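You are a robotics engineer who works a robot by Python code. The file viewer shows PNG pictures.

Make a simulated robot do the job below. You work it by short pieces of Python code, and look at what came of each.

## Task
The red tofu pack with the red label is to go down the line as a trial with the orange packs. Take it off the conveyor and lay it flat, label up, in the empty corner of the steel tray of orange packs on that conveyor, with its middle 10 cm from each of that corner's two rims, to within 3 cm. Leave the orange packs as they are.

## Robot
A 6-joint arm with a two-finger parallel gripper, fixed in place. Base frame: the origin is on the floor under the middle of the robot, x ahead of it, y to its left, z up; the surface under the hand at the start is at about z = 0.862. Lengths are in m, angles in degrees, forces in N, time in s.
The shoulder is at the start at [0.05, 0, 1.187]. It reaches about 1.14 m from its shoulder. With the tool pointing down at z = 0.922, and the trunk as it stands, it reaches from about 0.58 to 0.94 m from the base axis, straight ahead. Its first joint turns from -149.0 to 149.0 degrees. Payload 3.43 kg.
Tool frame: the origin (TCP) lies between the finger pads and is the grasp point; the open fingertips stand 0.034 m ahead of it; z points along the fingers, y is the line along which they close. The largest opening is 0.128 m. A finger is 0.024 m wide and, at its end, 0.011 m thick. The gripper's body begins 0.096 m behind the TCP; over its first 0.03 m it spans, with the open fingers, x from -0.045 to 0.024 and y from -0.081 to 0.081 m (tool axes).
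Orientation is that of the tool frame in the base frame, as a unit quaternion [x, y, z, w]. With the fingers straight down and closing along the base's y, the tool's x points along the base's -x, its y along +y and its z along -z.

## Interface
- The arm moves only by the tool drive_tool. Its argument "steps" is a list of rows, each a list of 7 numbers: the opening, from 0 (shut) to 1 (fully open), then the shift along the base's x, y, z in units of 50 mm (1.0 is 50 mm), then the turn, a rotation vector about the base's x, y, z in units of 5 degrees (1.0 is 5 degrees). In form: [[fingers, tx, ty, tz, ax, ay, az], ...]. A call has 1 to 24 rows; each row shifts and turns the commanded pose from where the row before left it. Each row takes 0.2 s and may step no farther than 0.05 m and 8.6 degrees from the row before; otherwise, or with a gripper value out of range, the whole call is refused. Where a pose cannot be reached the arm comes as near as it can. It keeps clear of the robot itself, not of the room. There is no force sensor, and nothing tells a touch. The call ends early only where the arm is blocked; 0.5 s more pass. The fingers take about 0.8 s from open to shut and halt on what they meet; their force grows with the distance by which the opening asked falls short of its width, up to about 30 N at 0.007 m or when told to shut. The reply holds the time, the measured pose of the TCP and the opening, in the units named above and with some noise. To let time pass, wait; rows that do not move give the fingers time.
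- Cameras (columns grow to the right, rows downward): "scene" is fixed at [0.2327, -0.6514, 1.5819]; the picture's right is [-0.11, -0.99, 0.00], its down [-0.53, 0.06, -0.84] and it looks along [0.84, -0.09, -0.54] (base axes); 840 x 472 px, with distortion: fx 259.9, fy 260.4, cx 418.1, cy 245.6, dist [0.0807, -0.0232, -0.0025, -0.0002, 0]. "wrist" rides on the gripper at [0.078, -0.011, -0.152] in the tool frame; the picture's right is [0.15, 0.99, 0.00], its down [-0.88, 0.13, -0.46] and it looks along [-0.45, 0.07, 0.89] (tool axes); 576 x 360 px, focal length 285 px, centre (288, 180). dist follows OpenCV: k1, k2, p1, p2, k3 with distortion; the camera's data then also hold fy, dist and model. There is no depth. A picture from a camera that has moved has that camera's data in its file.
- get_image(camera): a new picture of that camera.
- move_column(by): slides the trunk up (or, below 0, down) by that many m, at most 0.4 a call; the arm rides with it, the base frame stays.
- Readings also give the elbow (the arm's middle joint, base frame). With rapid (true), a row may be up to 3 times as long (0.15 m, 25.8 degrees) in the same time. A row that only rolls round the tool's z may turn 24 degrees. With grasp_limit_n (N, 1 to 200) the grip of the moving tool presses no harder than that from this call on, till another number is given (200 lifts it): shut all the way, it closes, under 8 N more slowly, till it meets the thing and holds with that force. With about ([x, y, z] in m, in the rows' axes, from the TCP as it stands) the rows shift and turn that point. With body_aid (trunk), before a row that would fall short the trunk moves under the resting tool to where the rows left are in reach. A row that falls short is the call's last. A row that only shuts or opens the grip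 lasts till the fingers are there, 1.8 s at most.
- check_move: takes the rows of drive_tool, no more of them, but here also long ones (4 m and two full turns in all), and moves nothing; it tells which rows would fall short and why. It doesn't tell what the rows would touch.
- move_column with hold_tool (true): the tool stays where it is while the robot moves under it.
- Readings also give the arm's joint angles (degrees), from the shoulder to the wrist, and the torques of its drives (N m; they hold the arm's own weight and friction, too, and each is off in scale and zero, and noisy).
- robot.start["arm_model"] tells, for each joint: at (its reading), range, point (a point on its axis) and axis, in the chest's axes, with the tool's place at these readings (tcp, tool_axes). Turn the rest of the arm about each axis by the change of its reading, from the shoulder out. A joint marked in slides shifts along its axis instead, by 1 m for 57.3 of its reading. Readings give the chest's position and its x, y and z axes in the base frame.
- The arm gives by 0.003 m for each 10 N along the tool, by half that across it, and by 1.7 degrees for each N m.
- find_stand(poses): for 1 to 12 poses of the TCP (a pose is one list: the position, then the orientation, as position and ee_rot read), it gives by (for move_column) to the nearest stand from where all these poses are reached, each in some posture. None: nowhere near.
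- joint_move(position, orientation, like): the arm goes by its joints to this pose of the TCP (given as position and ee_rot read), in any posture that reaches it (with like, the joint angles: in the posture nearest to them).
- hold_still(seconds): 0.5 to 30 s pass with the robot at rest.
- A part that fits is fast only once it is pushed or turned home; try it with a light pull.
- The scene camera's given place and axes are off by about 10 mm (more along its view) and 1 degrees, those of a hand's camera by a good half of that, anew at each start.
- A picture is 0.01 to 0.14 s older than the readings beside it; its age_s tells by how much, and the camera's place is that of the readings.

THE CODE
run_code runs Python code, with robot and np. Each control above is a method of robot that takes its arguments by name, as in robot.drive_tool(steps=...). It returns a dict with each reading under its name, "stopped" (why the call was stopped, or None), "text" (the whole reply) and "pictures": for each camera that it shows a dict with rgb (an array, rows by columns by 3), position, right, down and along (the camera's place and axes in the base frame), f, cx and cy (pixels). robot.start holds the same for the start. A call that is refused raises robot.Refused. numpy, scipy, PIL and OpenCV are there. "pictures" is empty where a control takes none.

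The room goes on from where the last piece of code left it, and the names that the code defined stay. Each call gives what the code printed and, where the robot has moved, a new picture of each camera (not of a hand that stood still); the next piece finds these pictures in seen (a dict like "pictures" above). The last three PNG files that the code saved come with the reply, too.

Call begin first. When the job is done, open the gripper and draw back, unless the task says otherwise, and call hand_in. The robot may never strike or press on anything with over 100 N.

Request:
begin()

```text
The code runs in /workdir/runs/start0.
time: 0.0
position: [0.7932, 0.2178, 1.1446]
ee_rot: [-0.001, 1.0, 0.0, 0.0]
gripper_width: 0.1279
joint angles: [-16.4, 104.8, 0.0, 16.1, 0.0, -104.8, 16.4]
joint torques: [1.76, 20.49, 1.14, 6.76, -0.25, -0.48, -0.1]
elbow: [0.6997, 0.1919, 1.364]
trunk travel left (down, up): [-0.662, 0.048]
chest position: [-0.0007, 0.0002, 1.1868]
chest axes: [[1.0, -0.0002, 0.0001], [0.0002, 1.0, 0.0], [-0.0001, 0.0, 1.0]]
at 0 s; pictures: scene, wrist
```

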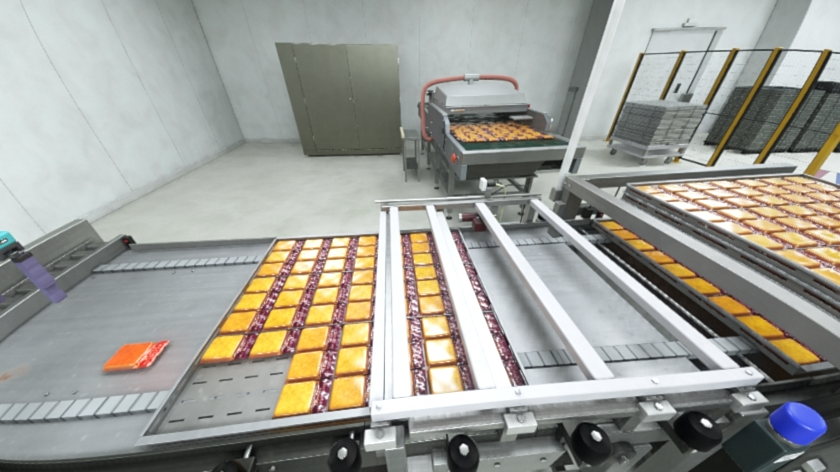

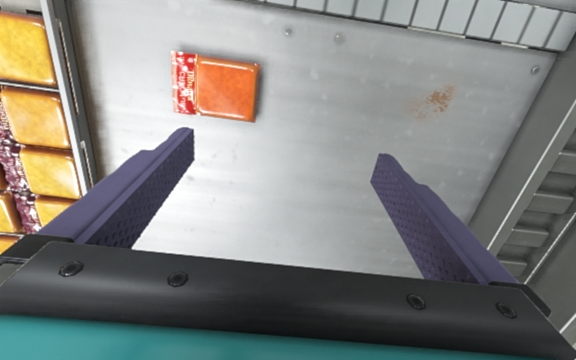

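```python
import numpy as np, cv2
from PIL import Image
print(robot.start.keys())
for k,v in robot.start.items():
    if k!='pictures': print(k, v)
for c,p in robot.start['pictures'].items():
    print(c, {k:v for k,v in p.items() if k!='rgb'})
sc=robot.start['pictures']['scene']['rgb']
Image.fromarray(sc[220:472,0:440]).resize((1540,882),Image.LANCZOS).save('s.png')
w=robot.start['pictures']['wrist']['rgb']
Image.fromarray(w).resize((1440,900),Image.LANCZOS).save('w.png')
```

```text
dict_keys(['stopped', 'text', 'time', 'position', 'ee_rot', 'gripper_width', 'joint angles', 'joint torques', 'elbow', 'trunk travel left (down, up)', 'chest position', 'chest axes', 'pictures', 'arm_model'])
stopped None
text time: 0.0
position: [0.7932, 0.2178, 1.1446]
ee_rot: [-0.001, 1.0, 0.0, 0.0]
gripper_width: 0.1279
joint angles: [-16.4, 104.8, 0.0, 16.1, 0.0, -104.8, 16.4]
joint torques: [1.76, 20.49, 1.14, 6.76, -0.25, -0.48, -0.1]
elbow: [0.6997, 0.1919, 1.364]
trunk travel left (down, up): [-0.662, 0.048]
chest position: [-0.0007, 0.0002, 1.1868]
chest axes: [[1.0, -0.0002, 0.0001], [0.0002, 1.0, 0.0], [-0.0001, 0.0, 1.0]]
time 0.0
position [0.7932, 0.2178, 1.1446]
ee_rot [-0.001, 1.0, 0.0, 0.0]
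gripper_width 0.1279
joint angles [-16.4, 104.8, 0.0, 16.1, 0.0, -104.8, 16.4]
joint torques [1.76, 20.49, 1.14, 6.76, -0.25, -0.48, -0.1]
elbow [0.6997, 0.1919, 1.364]
trunk travel left (down, up) [-0.662, 0.048]
chest position [-0.0007, 0.0002, 1.1868]
chest axes [[1.0, -0.0002, 0.0001], [0.0002, 1.0, 0.0], [-0.0001, 0.0, 1.0]]
arm_model {'at': [-16.36, 104.78, 0.0, 16.06, 0.0, -104.78, 16.38], 'range': [[-147.0, 147.0], [38.0, 138.0], [0.0, 0.0], [0.0, 22.0], [-164.0, 164.0], [-115.0, 115.0], [-172.0, 172.0]], 'point': [[0.0501, 0.0, -0.1298], [0.0501, 0.0, 0.0002], [0.4212, 0.1089, 0.1022], [0.6997, 0.1907, 0.1788], [0.6997, 0.1907, 0.1788], [0.7925, 0.2179, 0.2043], [0.7925, 0.2179, 0.1393]], 'axis': [[-0.0001, 0.0, -1.0], [0.2817, -0.9595, 0.0], [0.0, 0.0, 0.0], [0.9278, 0.2724, 0.2551], [0.9278, 0.2724, 0.2551], [0.2817, -0.9595, 0.0], [-0.0001, 0.0, -1.0]], 'slides': [False, False, False, True, False, False, False], 'tcp': [0.7925, 0.2179, -0.0417], 'tool_axes': [[-1.0, 0.0003, 0.0001], [0.0003, 1.0, 0.0], [-0.0001, 0.0, -1.0]]}
scene {'position': array([ 0.2327, -0.6514,  1.5819]), 'right': array([-0.1117, -0.9937,  0.    ]), 'down': array([-0.5335,  0.06  , -0.8437]), 'along': array([ 0.8384, -0.0942, -0.5369]), 'f': 259.9, 'cx': 418.1, 'cy': 245.6, 'fy': 260.4, 'dist': array([ 0.0807, -0.0232, -0.0025, -0.0002,  0.    ]), 'model': 'radial', 'age_s': 0.135}
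wrist {'position': array([0.7134, 0.2072, 1.2975]), 'right': array([-1.462e-01,  9.893e-01,  7.000e-04]), 'down': array([0.8807, 0.1298, 0.4555]), 'along': array([ 0.4506,  0.0673, -0.8902]), 'f': 284.8, 'cx': 288.0, 'cy': 180.0, 'age_s': 0.109}
at 0 s; pictures: s.png, w.png
```

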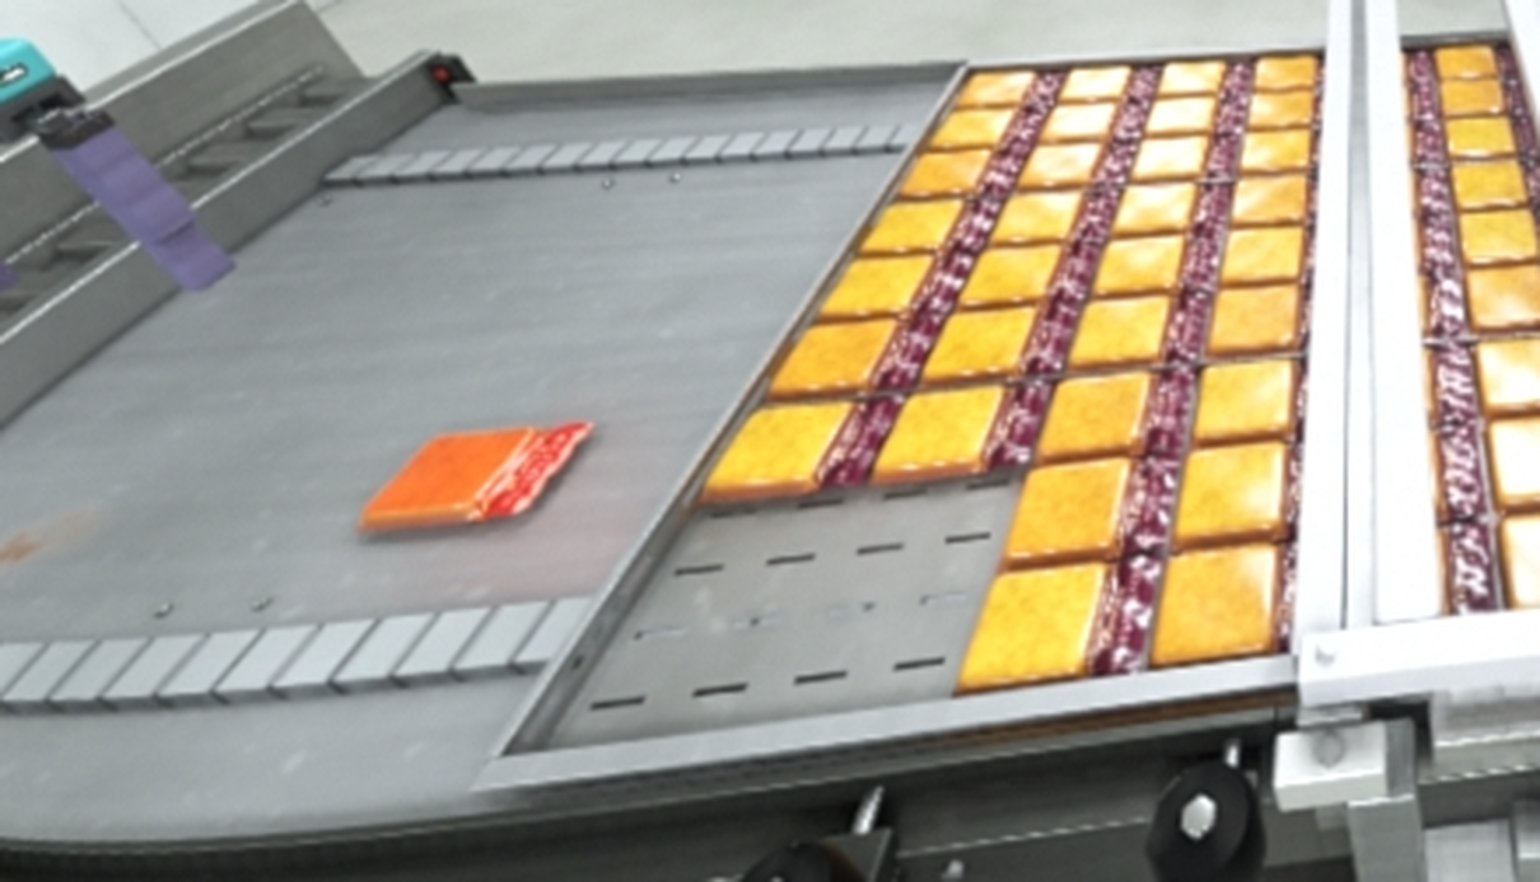

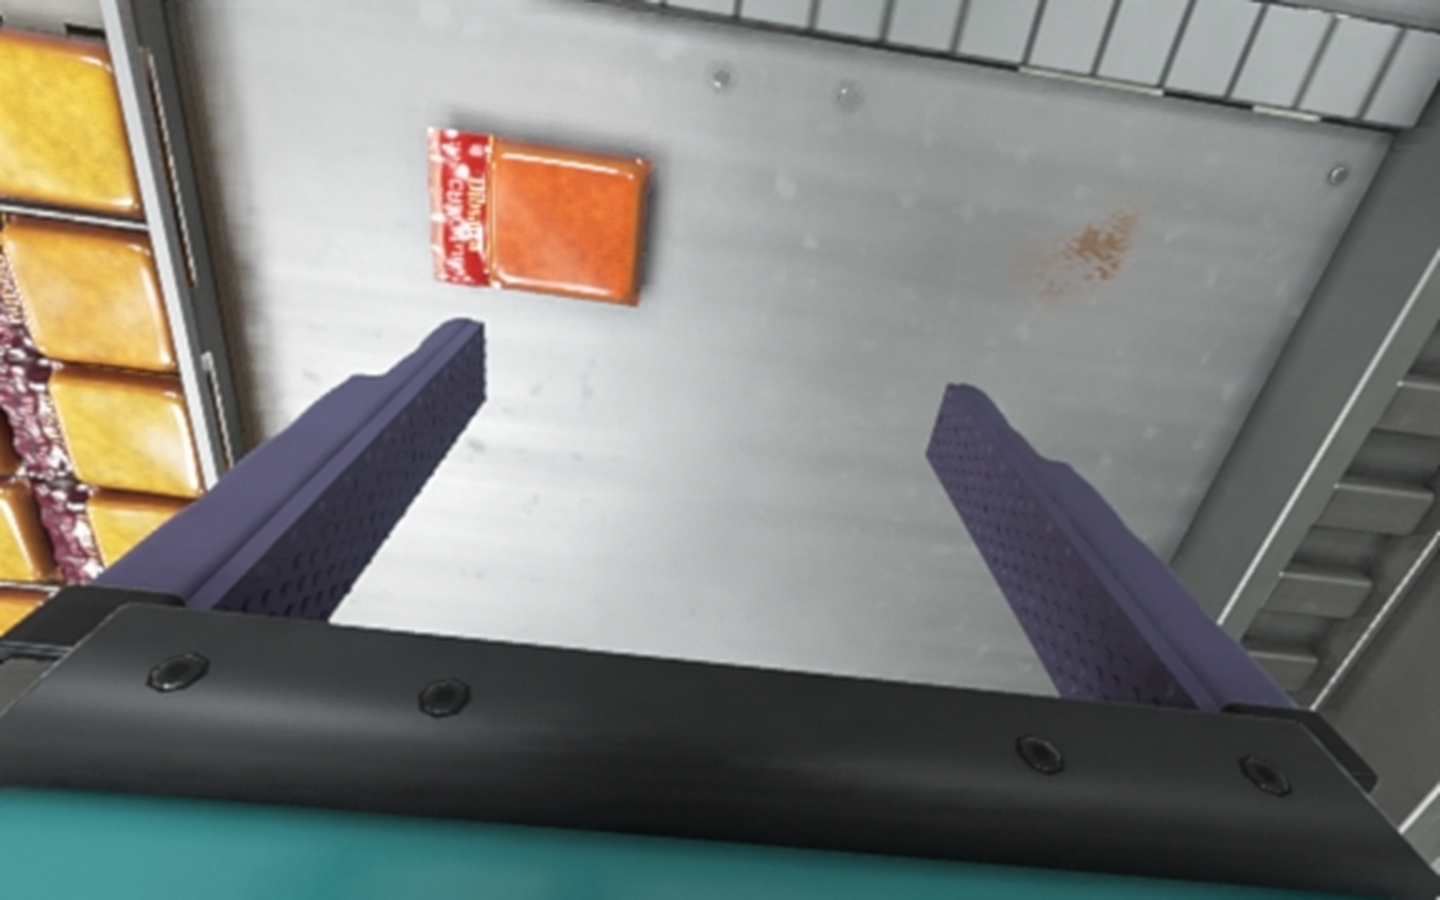

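```python
from scipy.spatial.transform import Rotation as Rot
def ray(p,u,v):
    if 'dist' in p and p.get('dist') is not None:
        K=np.array([[p['f'],0,p['cx']],[0,p.get('fy',p['f']),p['cy']],[0,0,1.]])
        x,y=cv2.undistortPointsIter(np.array([[[u,v]]],float),K,np.array(p['dist'],float),None,None,(cv2.TERM_CRITERIA_COUNT|cv2.TERM_CRITERIA_EPS,100,1e-9))[0,0]
    else:
        x=(u-p['cx'])/p['f'];y=(v-p['cy'])/p['f']
    d=np.array(p['along'])+x*np.array(p['right'])+y*np.array(p['down'])
    return np.array(p['position']),d/np.linalg.norm(d)
def onz(p,u,v,z):
    o,d=ray(p,u,v); return o+d*(z-o[2])/d[2]
def proj(p,P):
    P=np.atleast_2d(P)-p['position']
    c=np.stack([P@p['right'],P@p['down'],P@p['along']],1)
    if 'dist' in p:
        K=np.array([[p['f'],0,p['cx']],[0,p.get('fy',p['f']),p['cy']],[0,0,1.]])
        return cv2.projectPoints(c,np.zeros(3),np.zeros(3),K,np.array(p['dist'],float))[0][:,0]
    return np.stack([p['cx']+p['f']*c[:,0]/c[:,2],p['cy']+p['f']*c[:,1]/c[:,2]],1)
def tri(obs):
    A=np.zeros((3,3));b=np.zeros(3)
    for p,u,v in obs:
        o,d=ray(p,u,v);M=np.eye(3)-np.outer(d,d);A+=M;b+=M@o
    X=np.linalg.solve(A,b)
    return X,[np.round(proj(p,X)[0]-[u,v],1) for p,u,v in obs]
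np.set_printoptions(precision=4,suppress=True)
S0=robot.start['pictures']['scene'];W0=robot.start['pictures']['wrist']
def s_(x,y): return (x/3.5-0.36,220+y/3.5-0.36)
def w_(x,y): return (x/2.5-0.3,y/2.5-0.3)
pairs={'near-left':((360,527),(650,160)),'far-left':((437,436),(638,305)),'far-right':((592,423),(434,281)),'near-right':((528,510),(428,128)),'screw1':((261,603),(720,77)),'screw2':((163,609),(847,95))}
for k,(a,b) in pairs.items():
    print(k,tri([(S0,*s_(*a)),(W0,*w_(*b))]), onz(S0,*s_(*a),0.87), onz(W0,*w_(*b),0.87))
for k,a in {'corner outer':(472,790),'corner inner':(503,755),'near rim':(1290,660),'far corner':(965,62),'pack c':(700,500),'pack c2':(958,692),'inner c':(1025,470)}.items():
    print(k,onz(S0,*s_(*a),0.87),onz(S0,*s_(*a),0.90))
```

```text
near-left (array([0.7692, 0.1663, 0.881 ]), [array([-7.7,  5.8]), array([-7.2, 10.6])]) [0.7943 0.1731 0.87  ] [0.7553 0.1738 0.87  ]
far-left (array([0.8507, 0.1682, 0.8829]), [array([-5.9,  5.6]), array([-6.1,  9.7])]) [0.8816 0.1816 0.87  ] [0.8383 0.1749 0.87  ]
far-right (array([0.8519, 0.049 , 0.8815]), [array([-3.9,  4.8]), array([-4.7,  8.5])]) [0.8794 0.0607 0.87  ] [0.8416 0.0523 0.87  ]
near-right (array([0.7698, 0.0473, 0.8799]), [array([-5.7,  5.7]), array([-5.8, 10.2])]) [0.7942 0.0541 0.87  ] [0.7568 0.052  0.87  ]
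screw1 (array([0.7212, 0.1992, 0.8716]), [array([-7.4,  4.8]), array([-6.7,  9.3])]) [0.7344 0.1936 0.87  ] [0.709  0.2065 0.87  ]
screw2 (array([0.7205, 0.2659, 0.8753]), [array([-8.4,  4.7]), array([-8.3,  9.6])]) [0.7361 0.2625 0.87  ] [0.7075 0.2752 0.87  ]
corner outer [ 0.5846 -0.052   0.87  ] [ 0.5697 -0.0772  0.9   ]
corner inner [ 0.6039 -0.0568  0.87  ] [ 0.5883 -0.0819  0.9   ]
near rim [ 0.5944 -0.5646  0.87  ] [ 0.5791 -0.5682  0.9   ]
far corner [ 1.506  -0.0415  0.87  ] [ 1.4523 -0.0672  0.9   ]
pack c [ 0.7855 -0.0756  0.87  ] [ 0.7622 -0.0998  0.9   ]
pack c2 [ 0.604  -0.3361  0.87  ] [ 0.5884 -0.3494  0.9   ]
inner c [ 0.7782 -0.3292  0.87  ] [ 0.7552 -0.3428  0.9   ]
at 0 s; pictures: none, as the robot has not moved
```

```python
state={'pos':np.array(robot.start['position']),'rot':Rot.from_quat(robot.start['ee_rot']),'grip':1.0}
R0=Rot.from_quat([0,1,0,0])
state['rot']=R0
def yawR(deg): return Rot.from_euler('z',deg,degrees=True)*R0
def rows_to(pos,rot=None,grip=None,step=0.03,astep=6.0):
    rot=state['rot'] if rot is None else rot
    g=state['grip'] if grip is None else grip
    d=np.array(pos)-state['pos']; rv=(rot*state['rot'].inv()).as_rotvec(degrees=True)
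    n=max(1,int(np.ceil(max(np.linalg.norm(d)/step,np.linalg.norm(rv)/astep))))
    return [[g,*(d/n/0.05),*(rv/n/5)] for _ in range(n)]
last={}
def go(pos,rot=None,grip=None,step=0.03,astep=6.0,**kw):
    rows=rows_to(pos,rot,grip,step,astep)
    rows=[[float(x) for x in r] for r in rows]
    for i in range(0,len(rows),24):
        r=robot.drive_tool(steps=rows[i:i+24],**kw)
        if r['stopped']: 
            print('STOPPED',r['text']); 
            state['pos']=np.array(r['position']);state['rot']=Rot.from_quat(r['ee_rot']); raise RuntimeError('stopped')
    state['pos']=np.array(pos,float)
    if rot is not None: state['rot']=rot
    if grip is not None: state['grip']=grip
    last.update(r)
    e=(Rot.from_quat(r['ee_rot'])*state['rot'].inv()).as_rotvec(degrees=True)
    print('at',r['position'],'err',np.array(r['position'])-state['pos'],'rot err',np.round(e,2),'w',r['gripper_width'],'q',r['joint angles'])
    return r
views=[]
def snap(name=None):
    robot.hold_still(seconds=0.5)
    r=robot.get_image(camera='wrist')
    p=r['pictures']['wrist']
    v={'pic':p,'r':{k:x for k,x in r.items() if k!='pictures'}}
    views.append(v)
    if name: Image.fromarray(p['rgb']).resize((1440,900),Image.LANCZOS).save(name)
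    return v
v=snap(); print(v['r'])
for P,y in [([0.79,0.11,1.12],0),([0.70,-0.15,1.12],0),([0.70,-0.15,1.12],-90),([0.70,-0.17,0.92],-90),([0.80,0.12,0.89],-90)]:
    rows=[[1.0,*((np.array(P)-state['pos'])/0.05),0,0,y/5]]
    print(P,y,robot.check_move(steps=[[float(x) for x in rows[0]]])['text'])
```

```text
{'stopped': None, 'text': 'taken', 'taken': ''}
[0.79, 0.11, 1.12] 0 every row is in reach
[0.7, -0.15, 1.12] 0 would fall short: row 1 (row 1: the arm would meet the robot's body; short by 0.352 m and 0.0 degrees; another posture of the arm reaches the last pose; with body_aid the robot looks for a place from which the rows are in reach)
[0.7, -0.15, 1.12] -90 every row is in reach
[0.7, -0.17, 0.92] -90 every row is in reach
[0.8, 0.12, 0.89] -90 every row is in reach
at 1 s; pictures: scene, wrist
```

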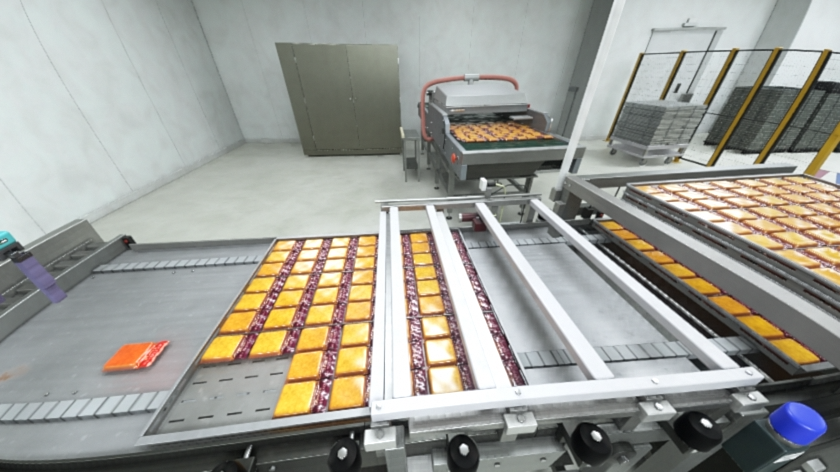

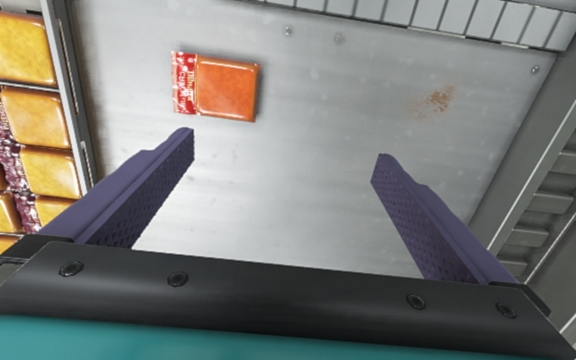

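```python
def chk(pos,rot=None):
    rows=rows_to(pos,rot,None,0.05,8)
    rows=[[float(x) for x in r] for r in rows]
    if len(rows)>24: rows=[[rows[0][0]]+[x*len(rows) for x in rows[0][1:]]]
    t=robot.check_move(steps=rows)['text']
    if 'every row' not in t: print('CHECK',pos,t); return False
    return True
def sgo(pos,rot=None,**kw):
    if not chk(pos,rot): raise RuntimeError('unreachable')
    return go(pos,rot,**kw)
def snap(name=None):
    h=robot.hold_still(seconds=0.5)
    r=robot.get_image(camera='wrist')
    p=r['pictures']['wrist']
    v={'pic':p,'r':{k:x for k,x in h.items() if k!='pictures'}}
    views.append(v)
    if name: Image.fromarray(p['rgb']).resize((1440,900),Image.LANCZOS).save(name)
    return v
views.clear()
snap()
sgo([0.80,0.11,1.08],yawR(0)); snap('v1.png')
sgo([0.80,0.11,1.08],yawR(-45)); snap('v2.png')
sgo([0.80,0.11,1.08],yawR(-90)); snap('v3.png')
```

```text
at [0.7999, 0.1082, 1.0822] err [-0.0001 -0.0018  0.0022] rot err [0.   0.   0.11] w 0.1279 q [-8.2, 100.6, 0.0, 14.3, 0.1, -100.5, 8.2]
at [0.7988, 0.1107, 1.081] err [-0.0012  0.0007  0.001 ] rot err [-0.11  0.04  0.08] w 0.1279 q [-8.4, 100.5, 0.0, 14.3, -0.2, -100.5, 53.3]
at [0.7992, 0.1108, 1.0805] err [-0.0008  0.0008  0.0005] rot err [-0.24  0.24  0.16] w 0.1279 q [-8.4, 100.4, 0.0, 14.4, -0.1, -100.6, 98.3]
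at 8 s; pictures: scene, wrist, v1.png, v2.png, v3.png
```

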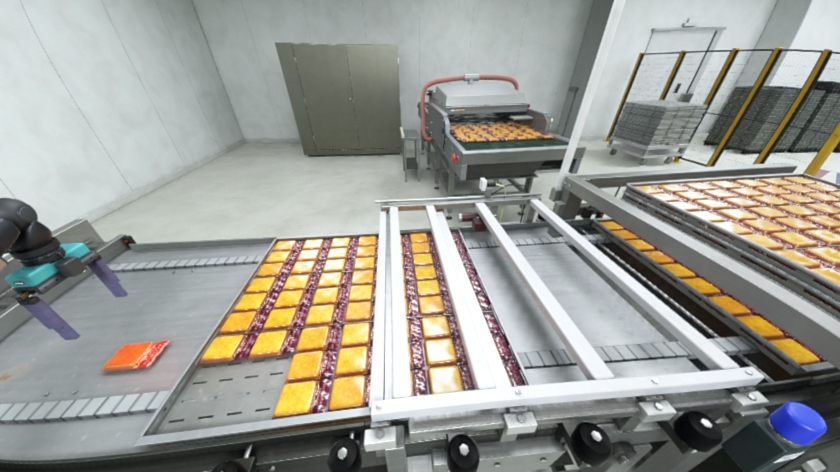

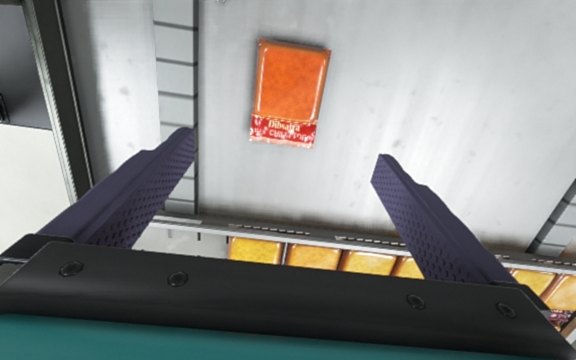

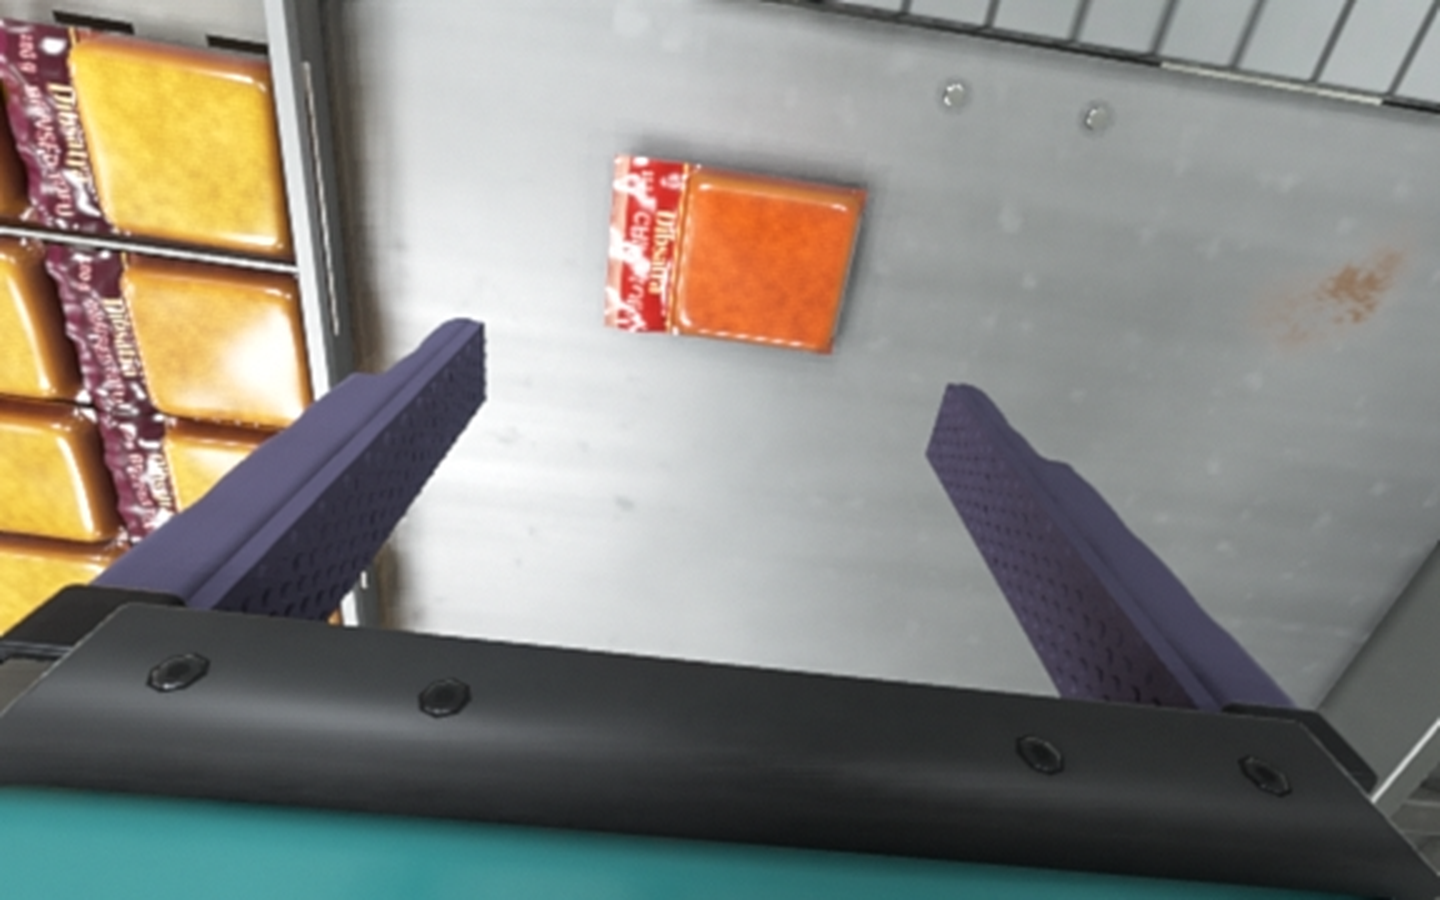

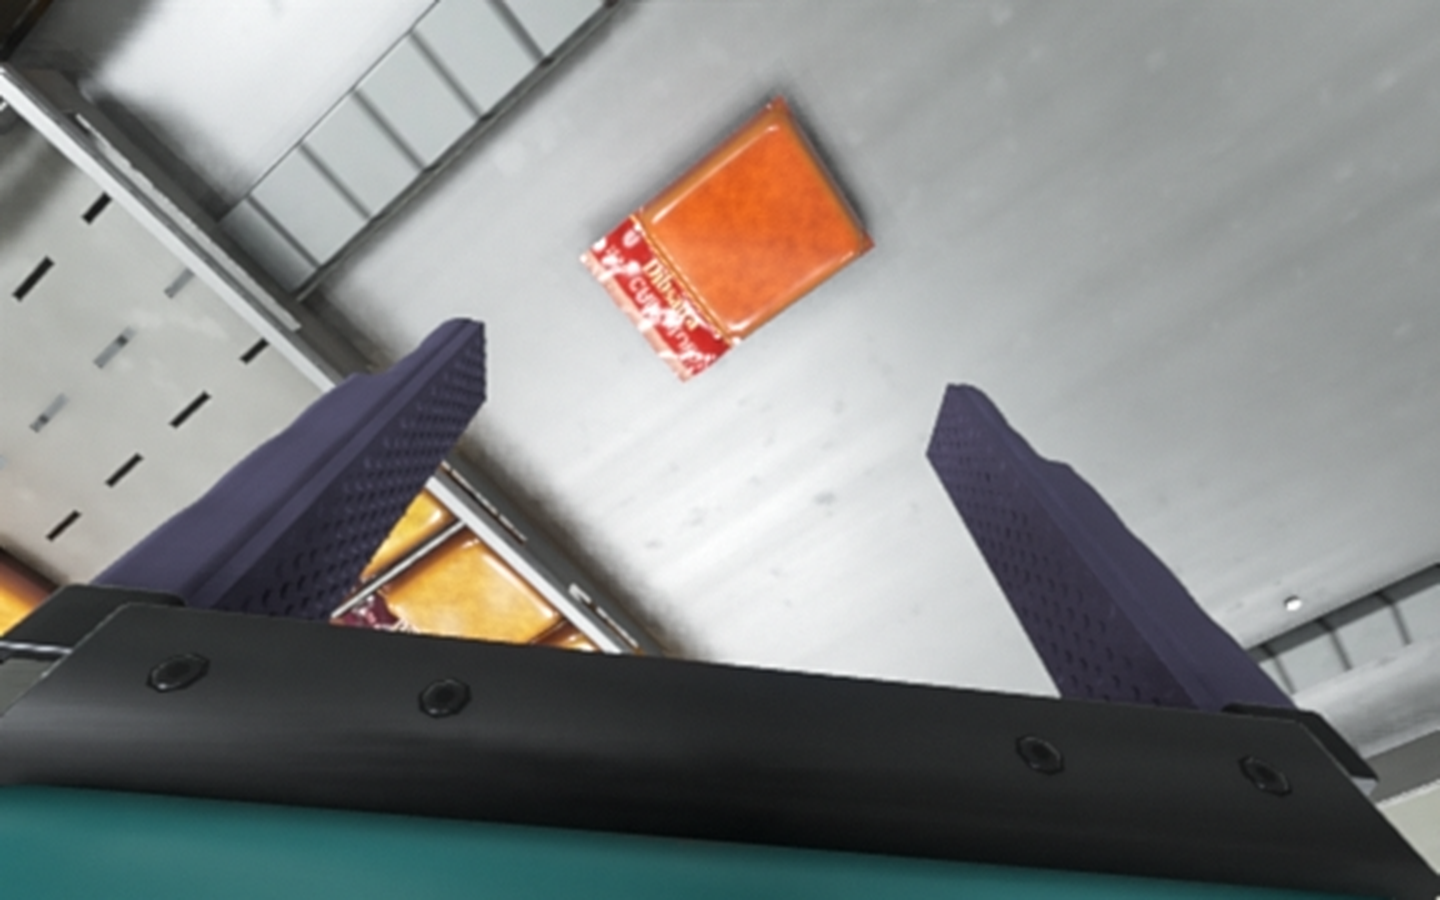

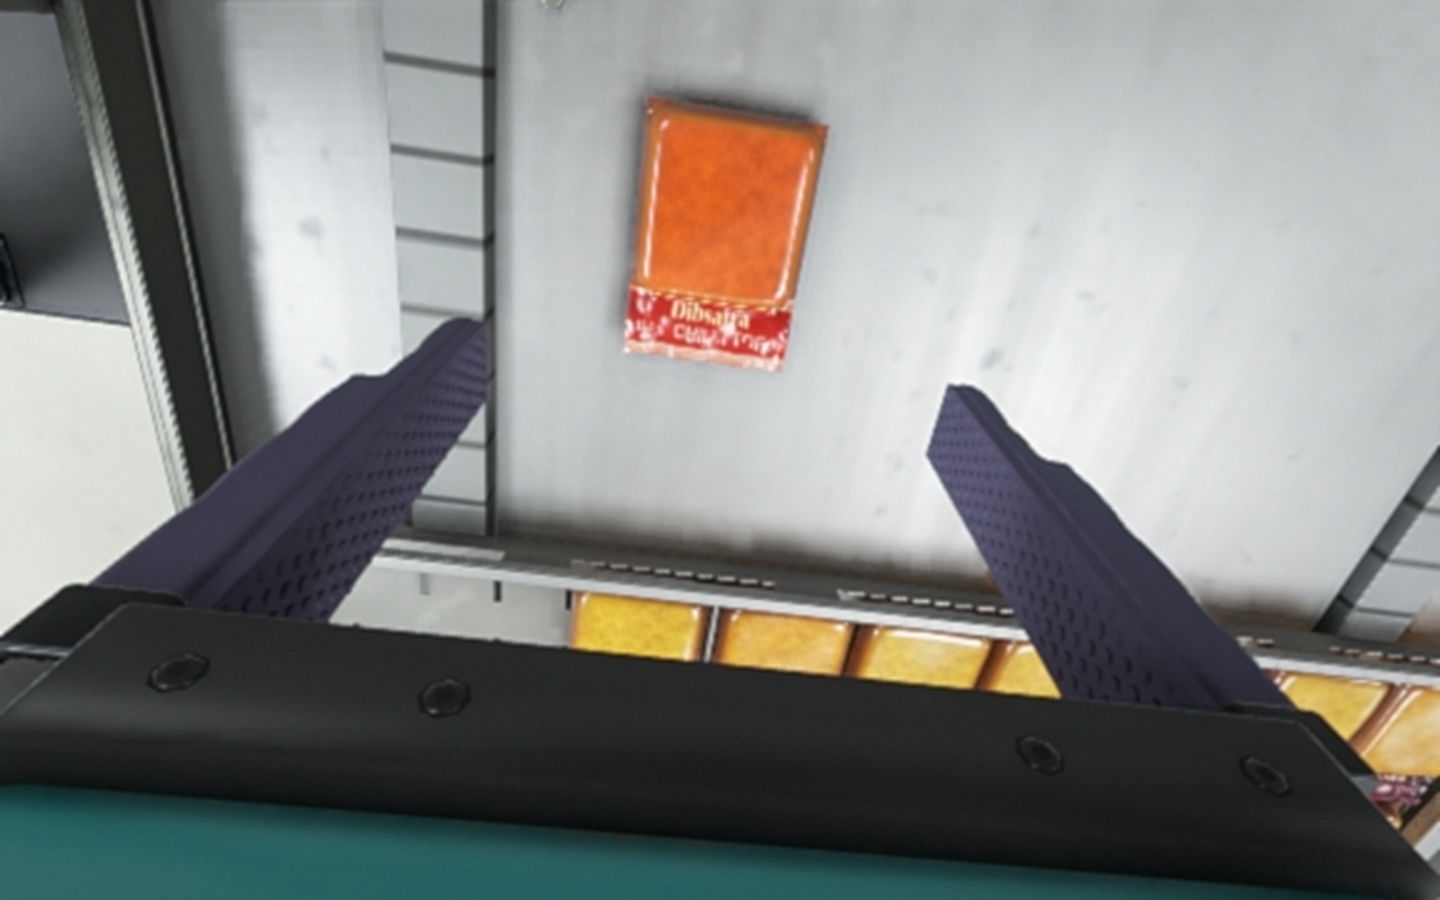

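```python
sgo([0.74,-0.03,1.08],yawR(-90)); snap('v4.png')
sgo([0.70,-0.20,1.08],yawR(-90)); snap('v5.png')
sgo([0.70,-0.17,1.08],yawR(-40)); snap('v6.png')
```

```text
at [0.7394, -0.0296, 1.0797] err [-0.0006  0.0004 -0.0003] rot err [0.16 0.   0.08] w 0.1279 q [2.5, 101.4, 0.0, 10.5, 0.2, -101.4, 87.5]
at [0.6987, -0.1993, 1.0808] err [-0.0013  0.0007  0.0008] rot err [ 0.16  0.   -0.  ] w 0.1279 q [17.1, 101.6, 0.0, 9.9, 0.2, -101.7, 72.8]
at [0.6993, -0.1689, 1.081] err [-0.0007  0.0011  0.001 ] rot err [-0.15 -0.07  0.38] w 0.1279 q [14.6, 101.8, 0.0, 9.4, -0.1, -101.6, 25.1]
at 15 s; pictures: scene, wrist, v4.png, v5.png, v6.png
```

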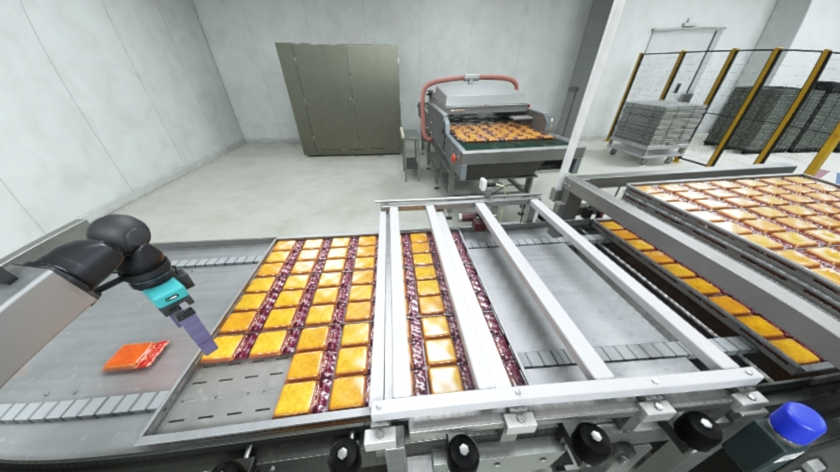

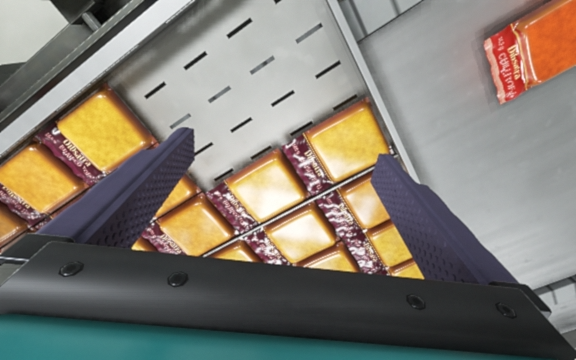

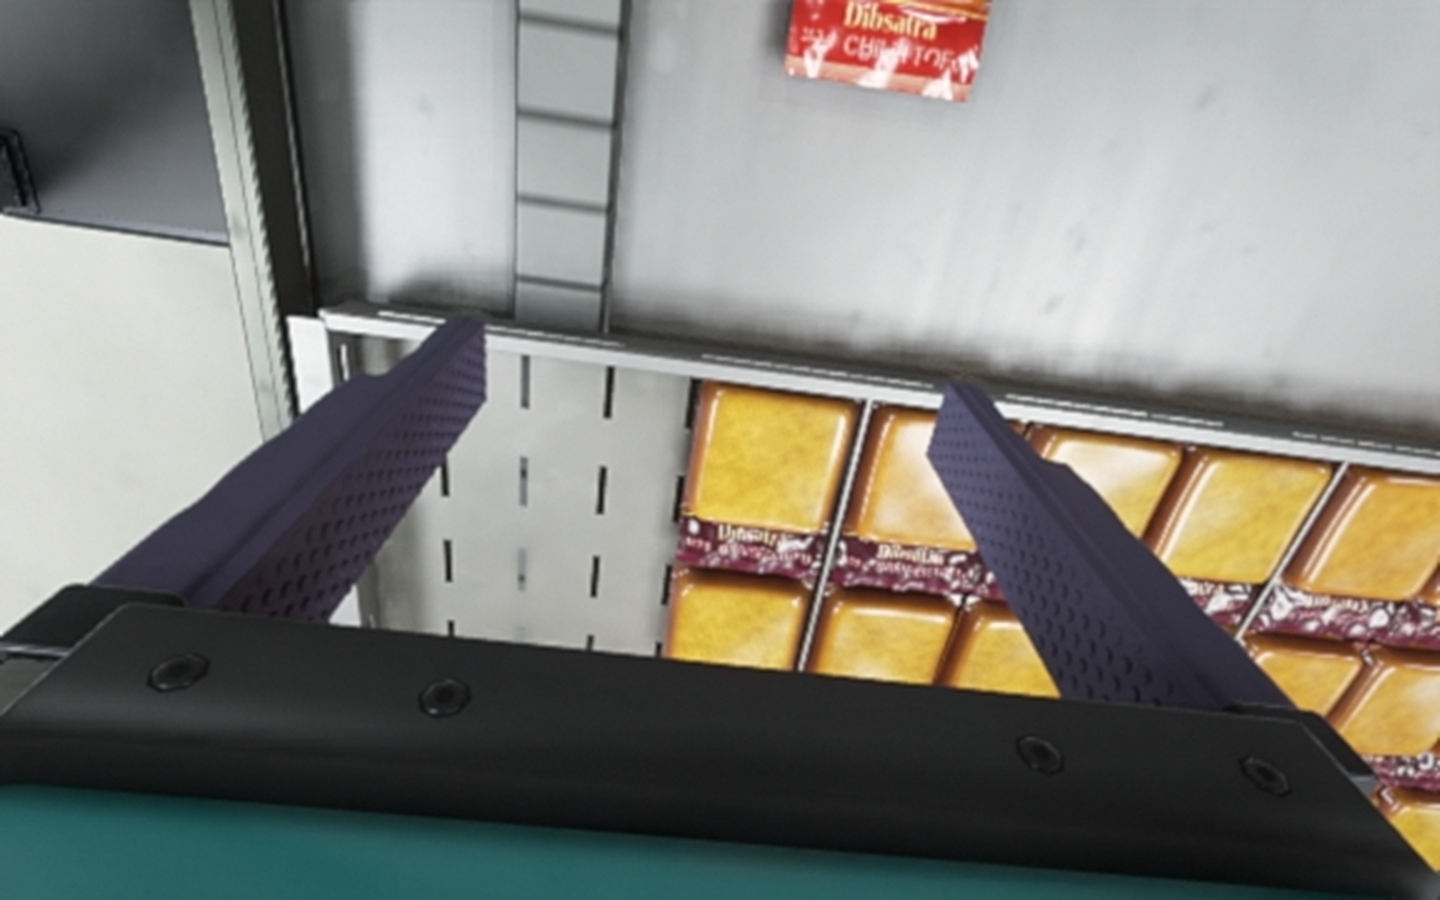

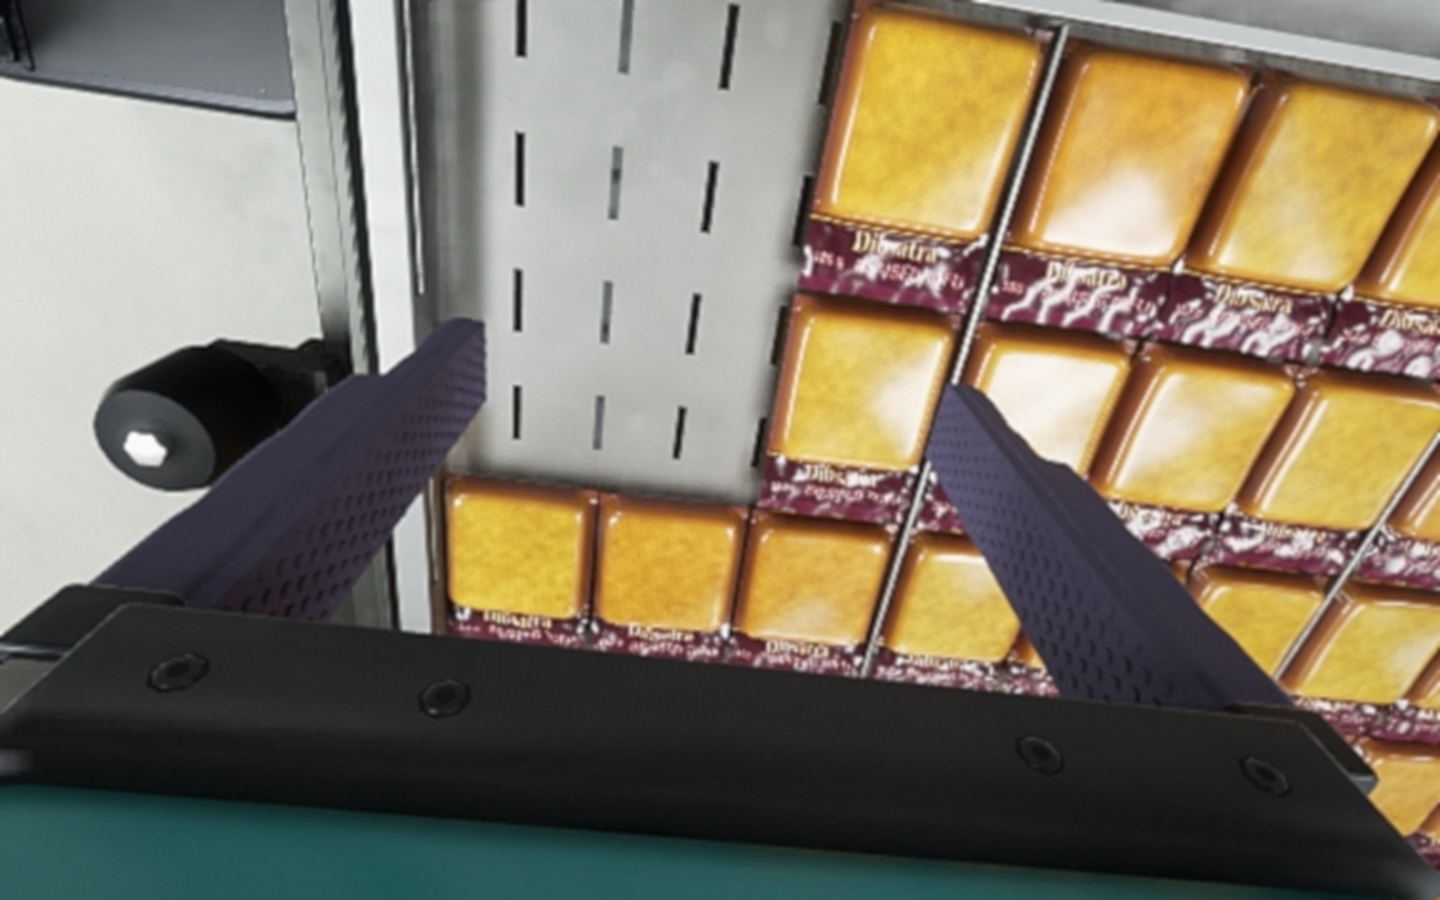

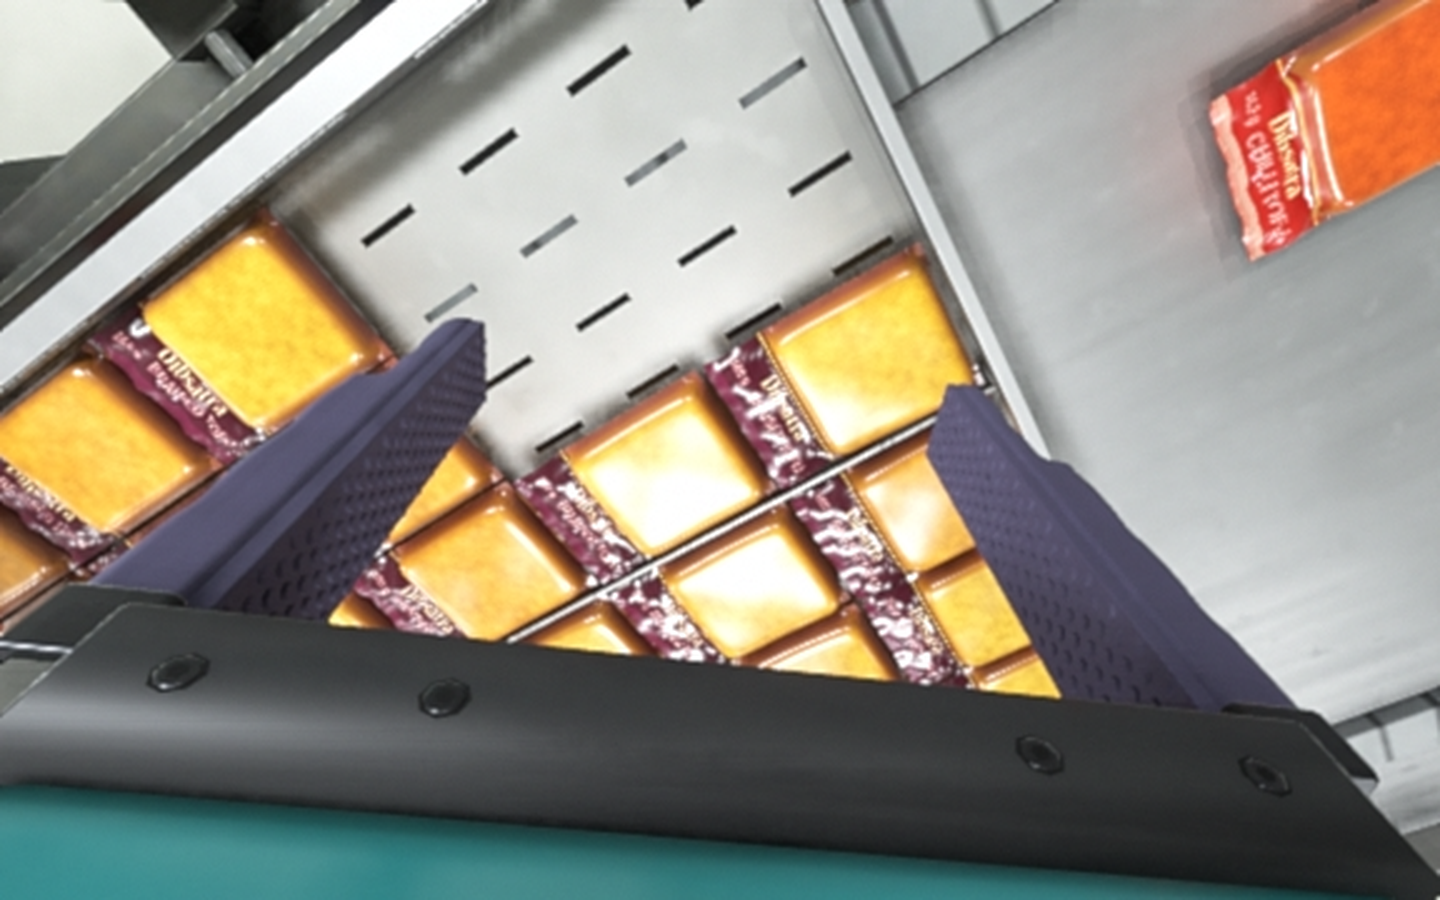

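```python
sgo([0.66,-0.11,1.08],yawR(-90)); snap('v7.png')
sgo([0.68,-0.11,1.04],yawR(-135)); snap('v8.png')
sgo([0.80,0.12,1.06],yawR(-90)); 
sgo([0.80,0.125,0.98],yawR(-90)); snap('v9.png')
```

```text
at [0.6589, -0.1105, 1.0808] err [-0.0011 -0.0005  0.0008] rot err [-0.24  0.08  0.16] w 0.1279 q [10.2, 102.7, 0.0, 6.6, -0.2, -102.7, 79.7]
at [0.6794, -0.1091, 1.0407] err [-0.0006  0.0009  0.0007] rot err [-0.09  0.21 -0.08] w 0.1279 q [9.8, 98.8, 0.0, 7.3, -0.2, -98.9, 125.3]
at [0.799, 0.1219, 1.0596] err [-0.001   0.0019 -0.0004] rot err [ 0.08  0.24 -0.  ] w 0.1279 q [-9.1, 98.9, 0.0, 14.3, 0.0, -99.2, 99.2]
at [0.7999, 0.1266, 0.9817] err [-0.0001  0.0016  0.0017] rot err [ 0.16  0.32 -0.16] w 0.1279 q [-9.5, 93.0, 0.0, 13.9, 0.2, -93.2, 99.6]
at 24 s; pictures: scene, wrist, v7.png, v8.png, v9.png
```

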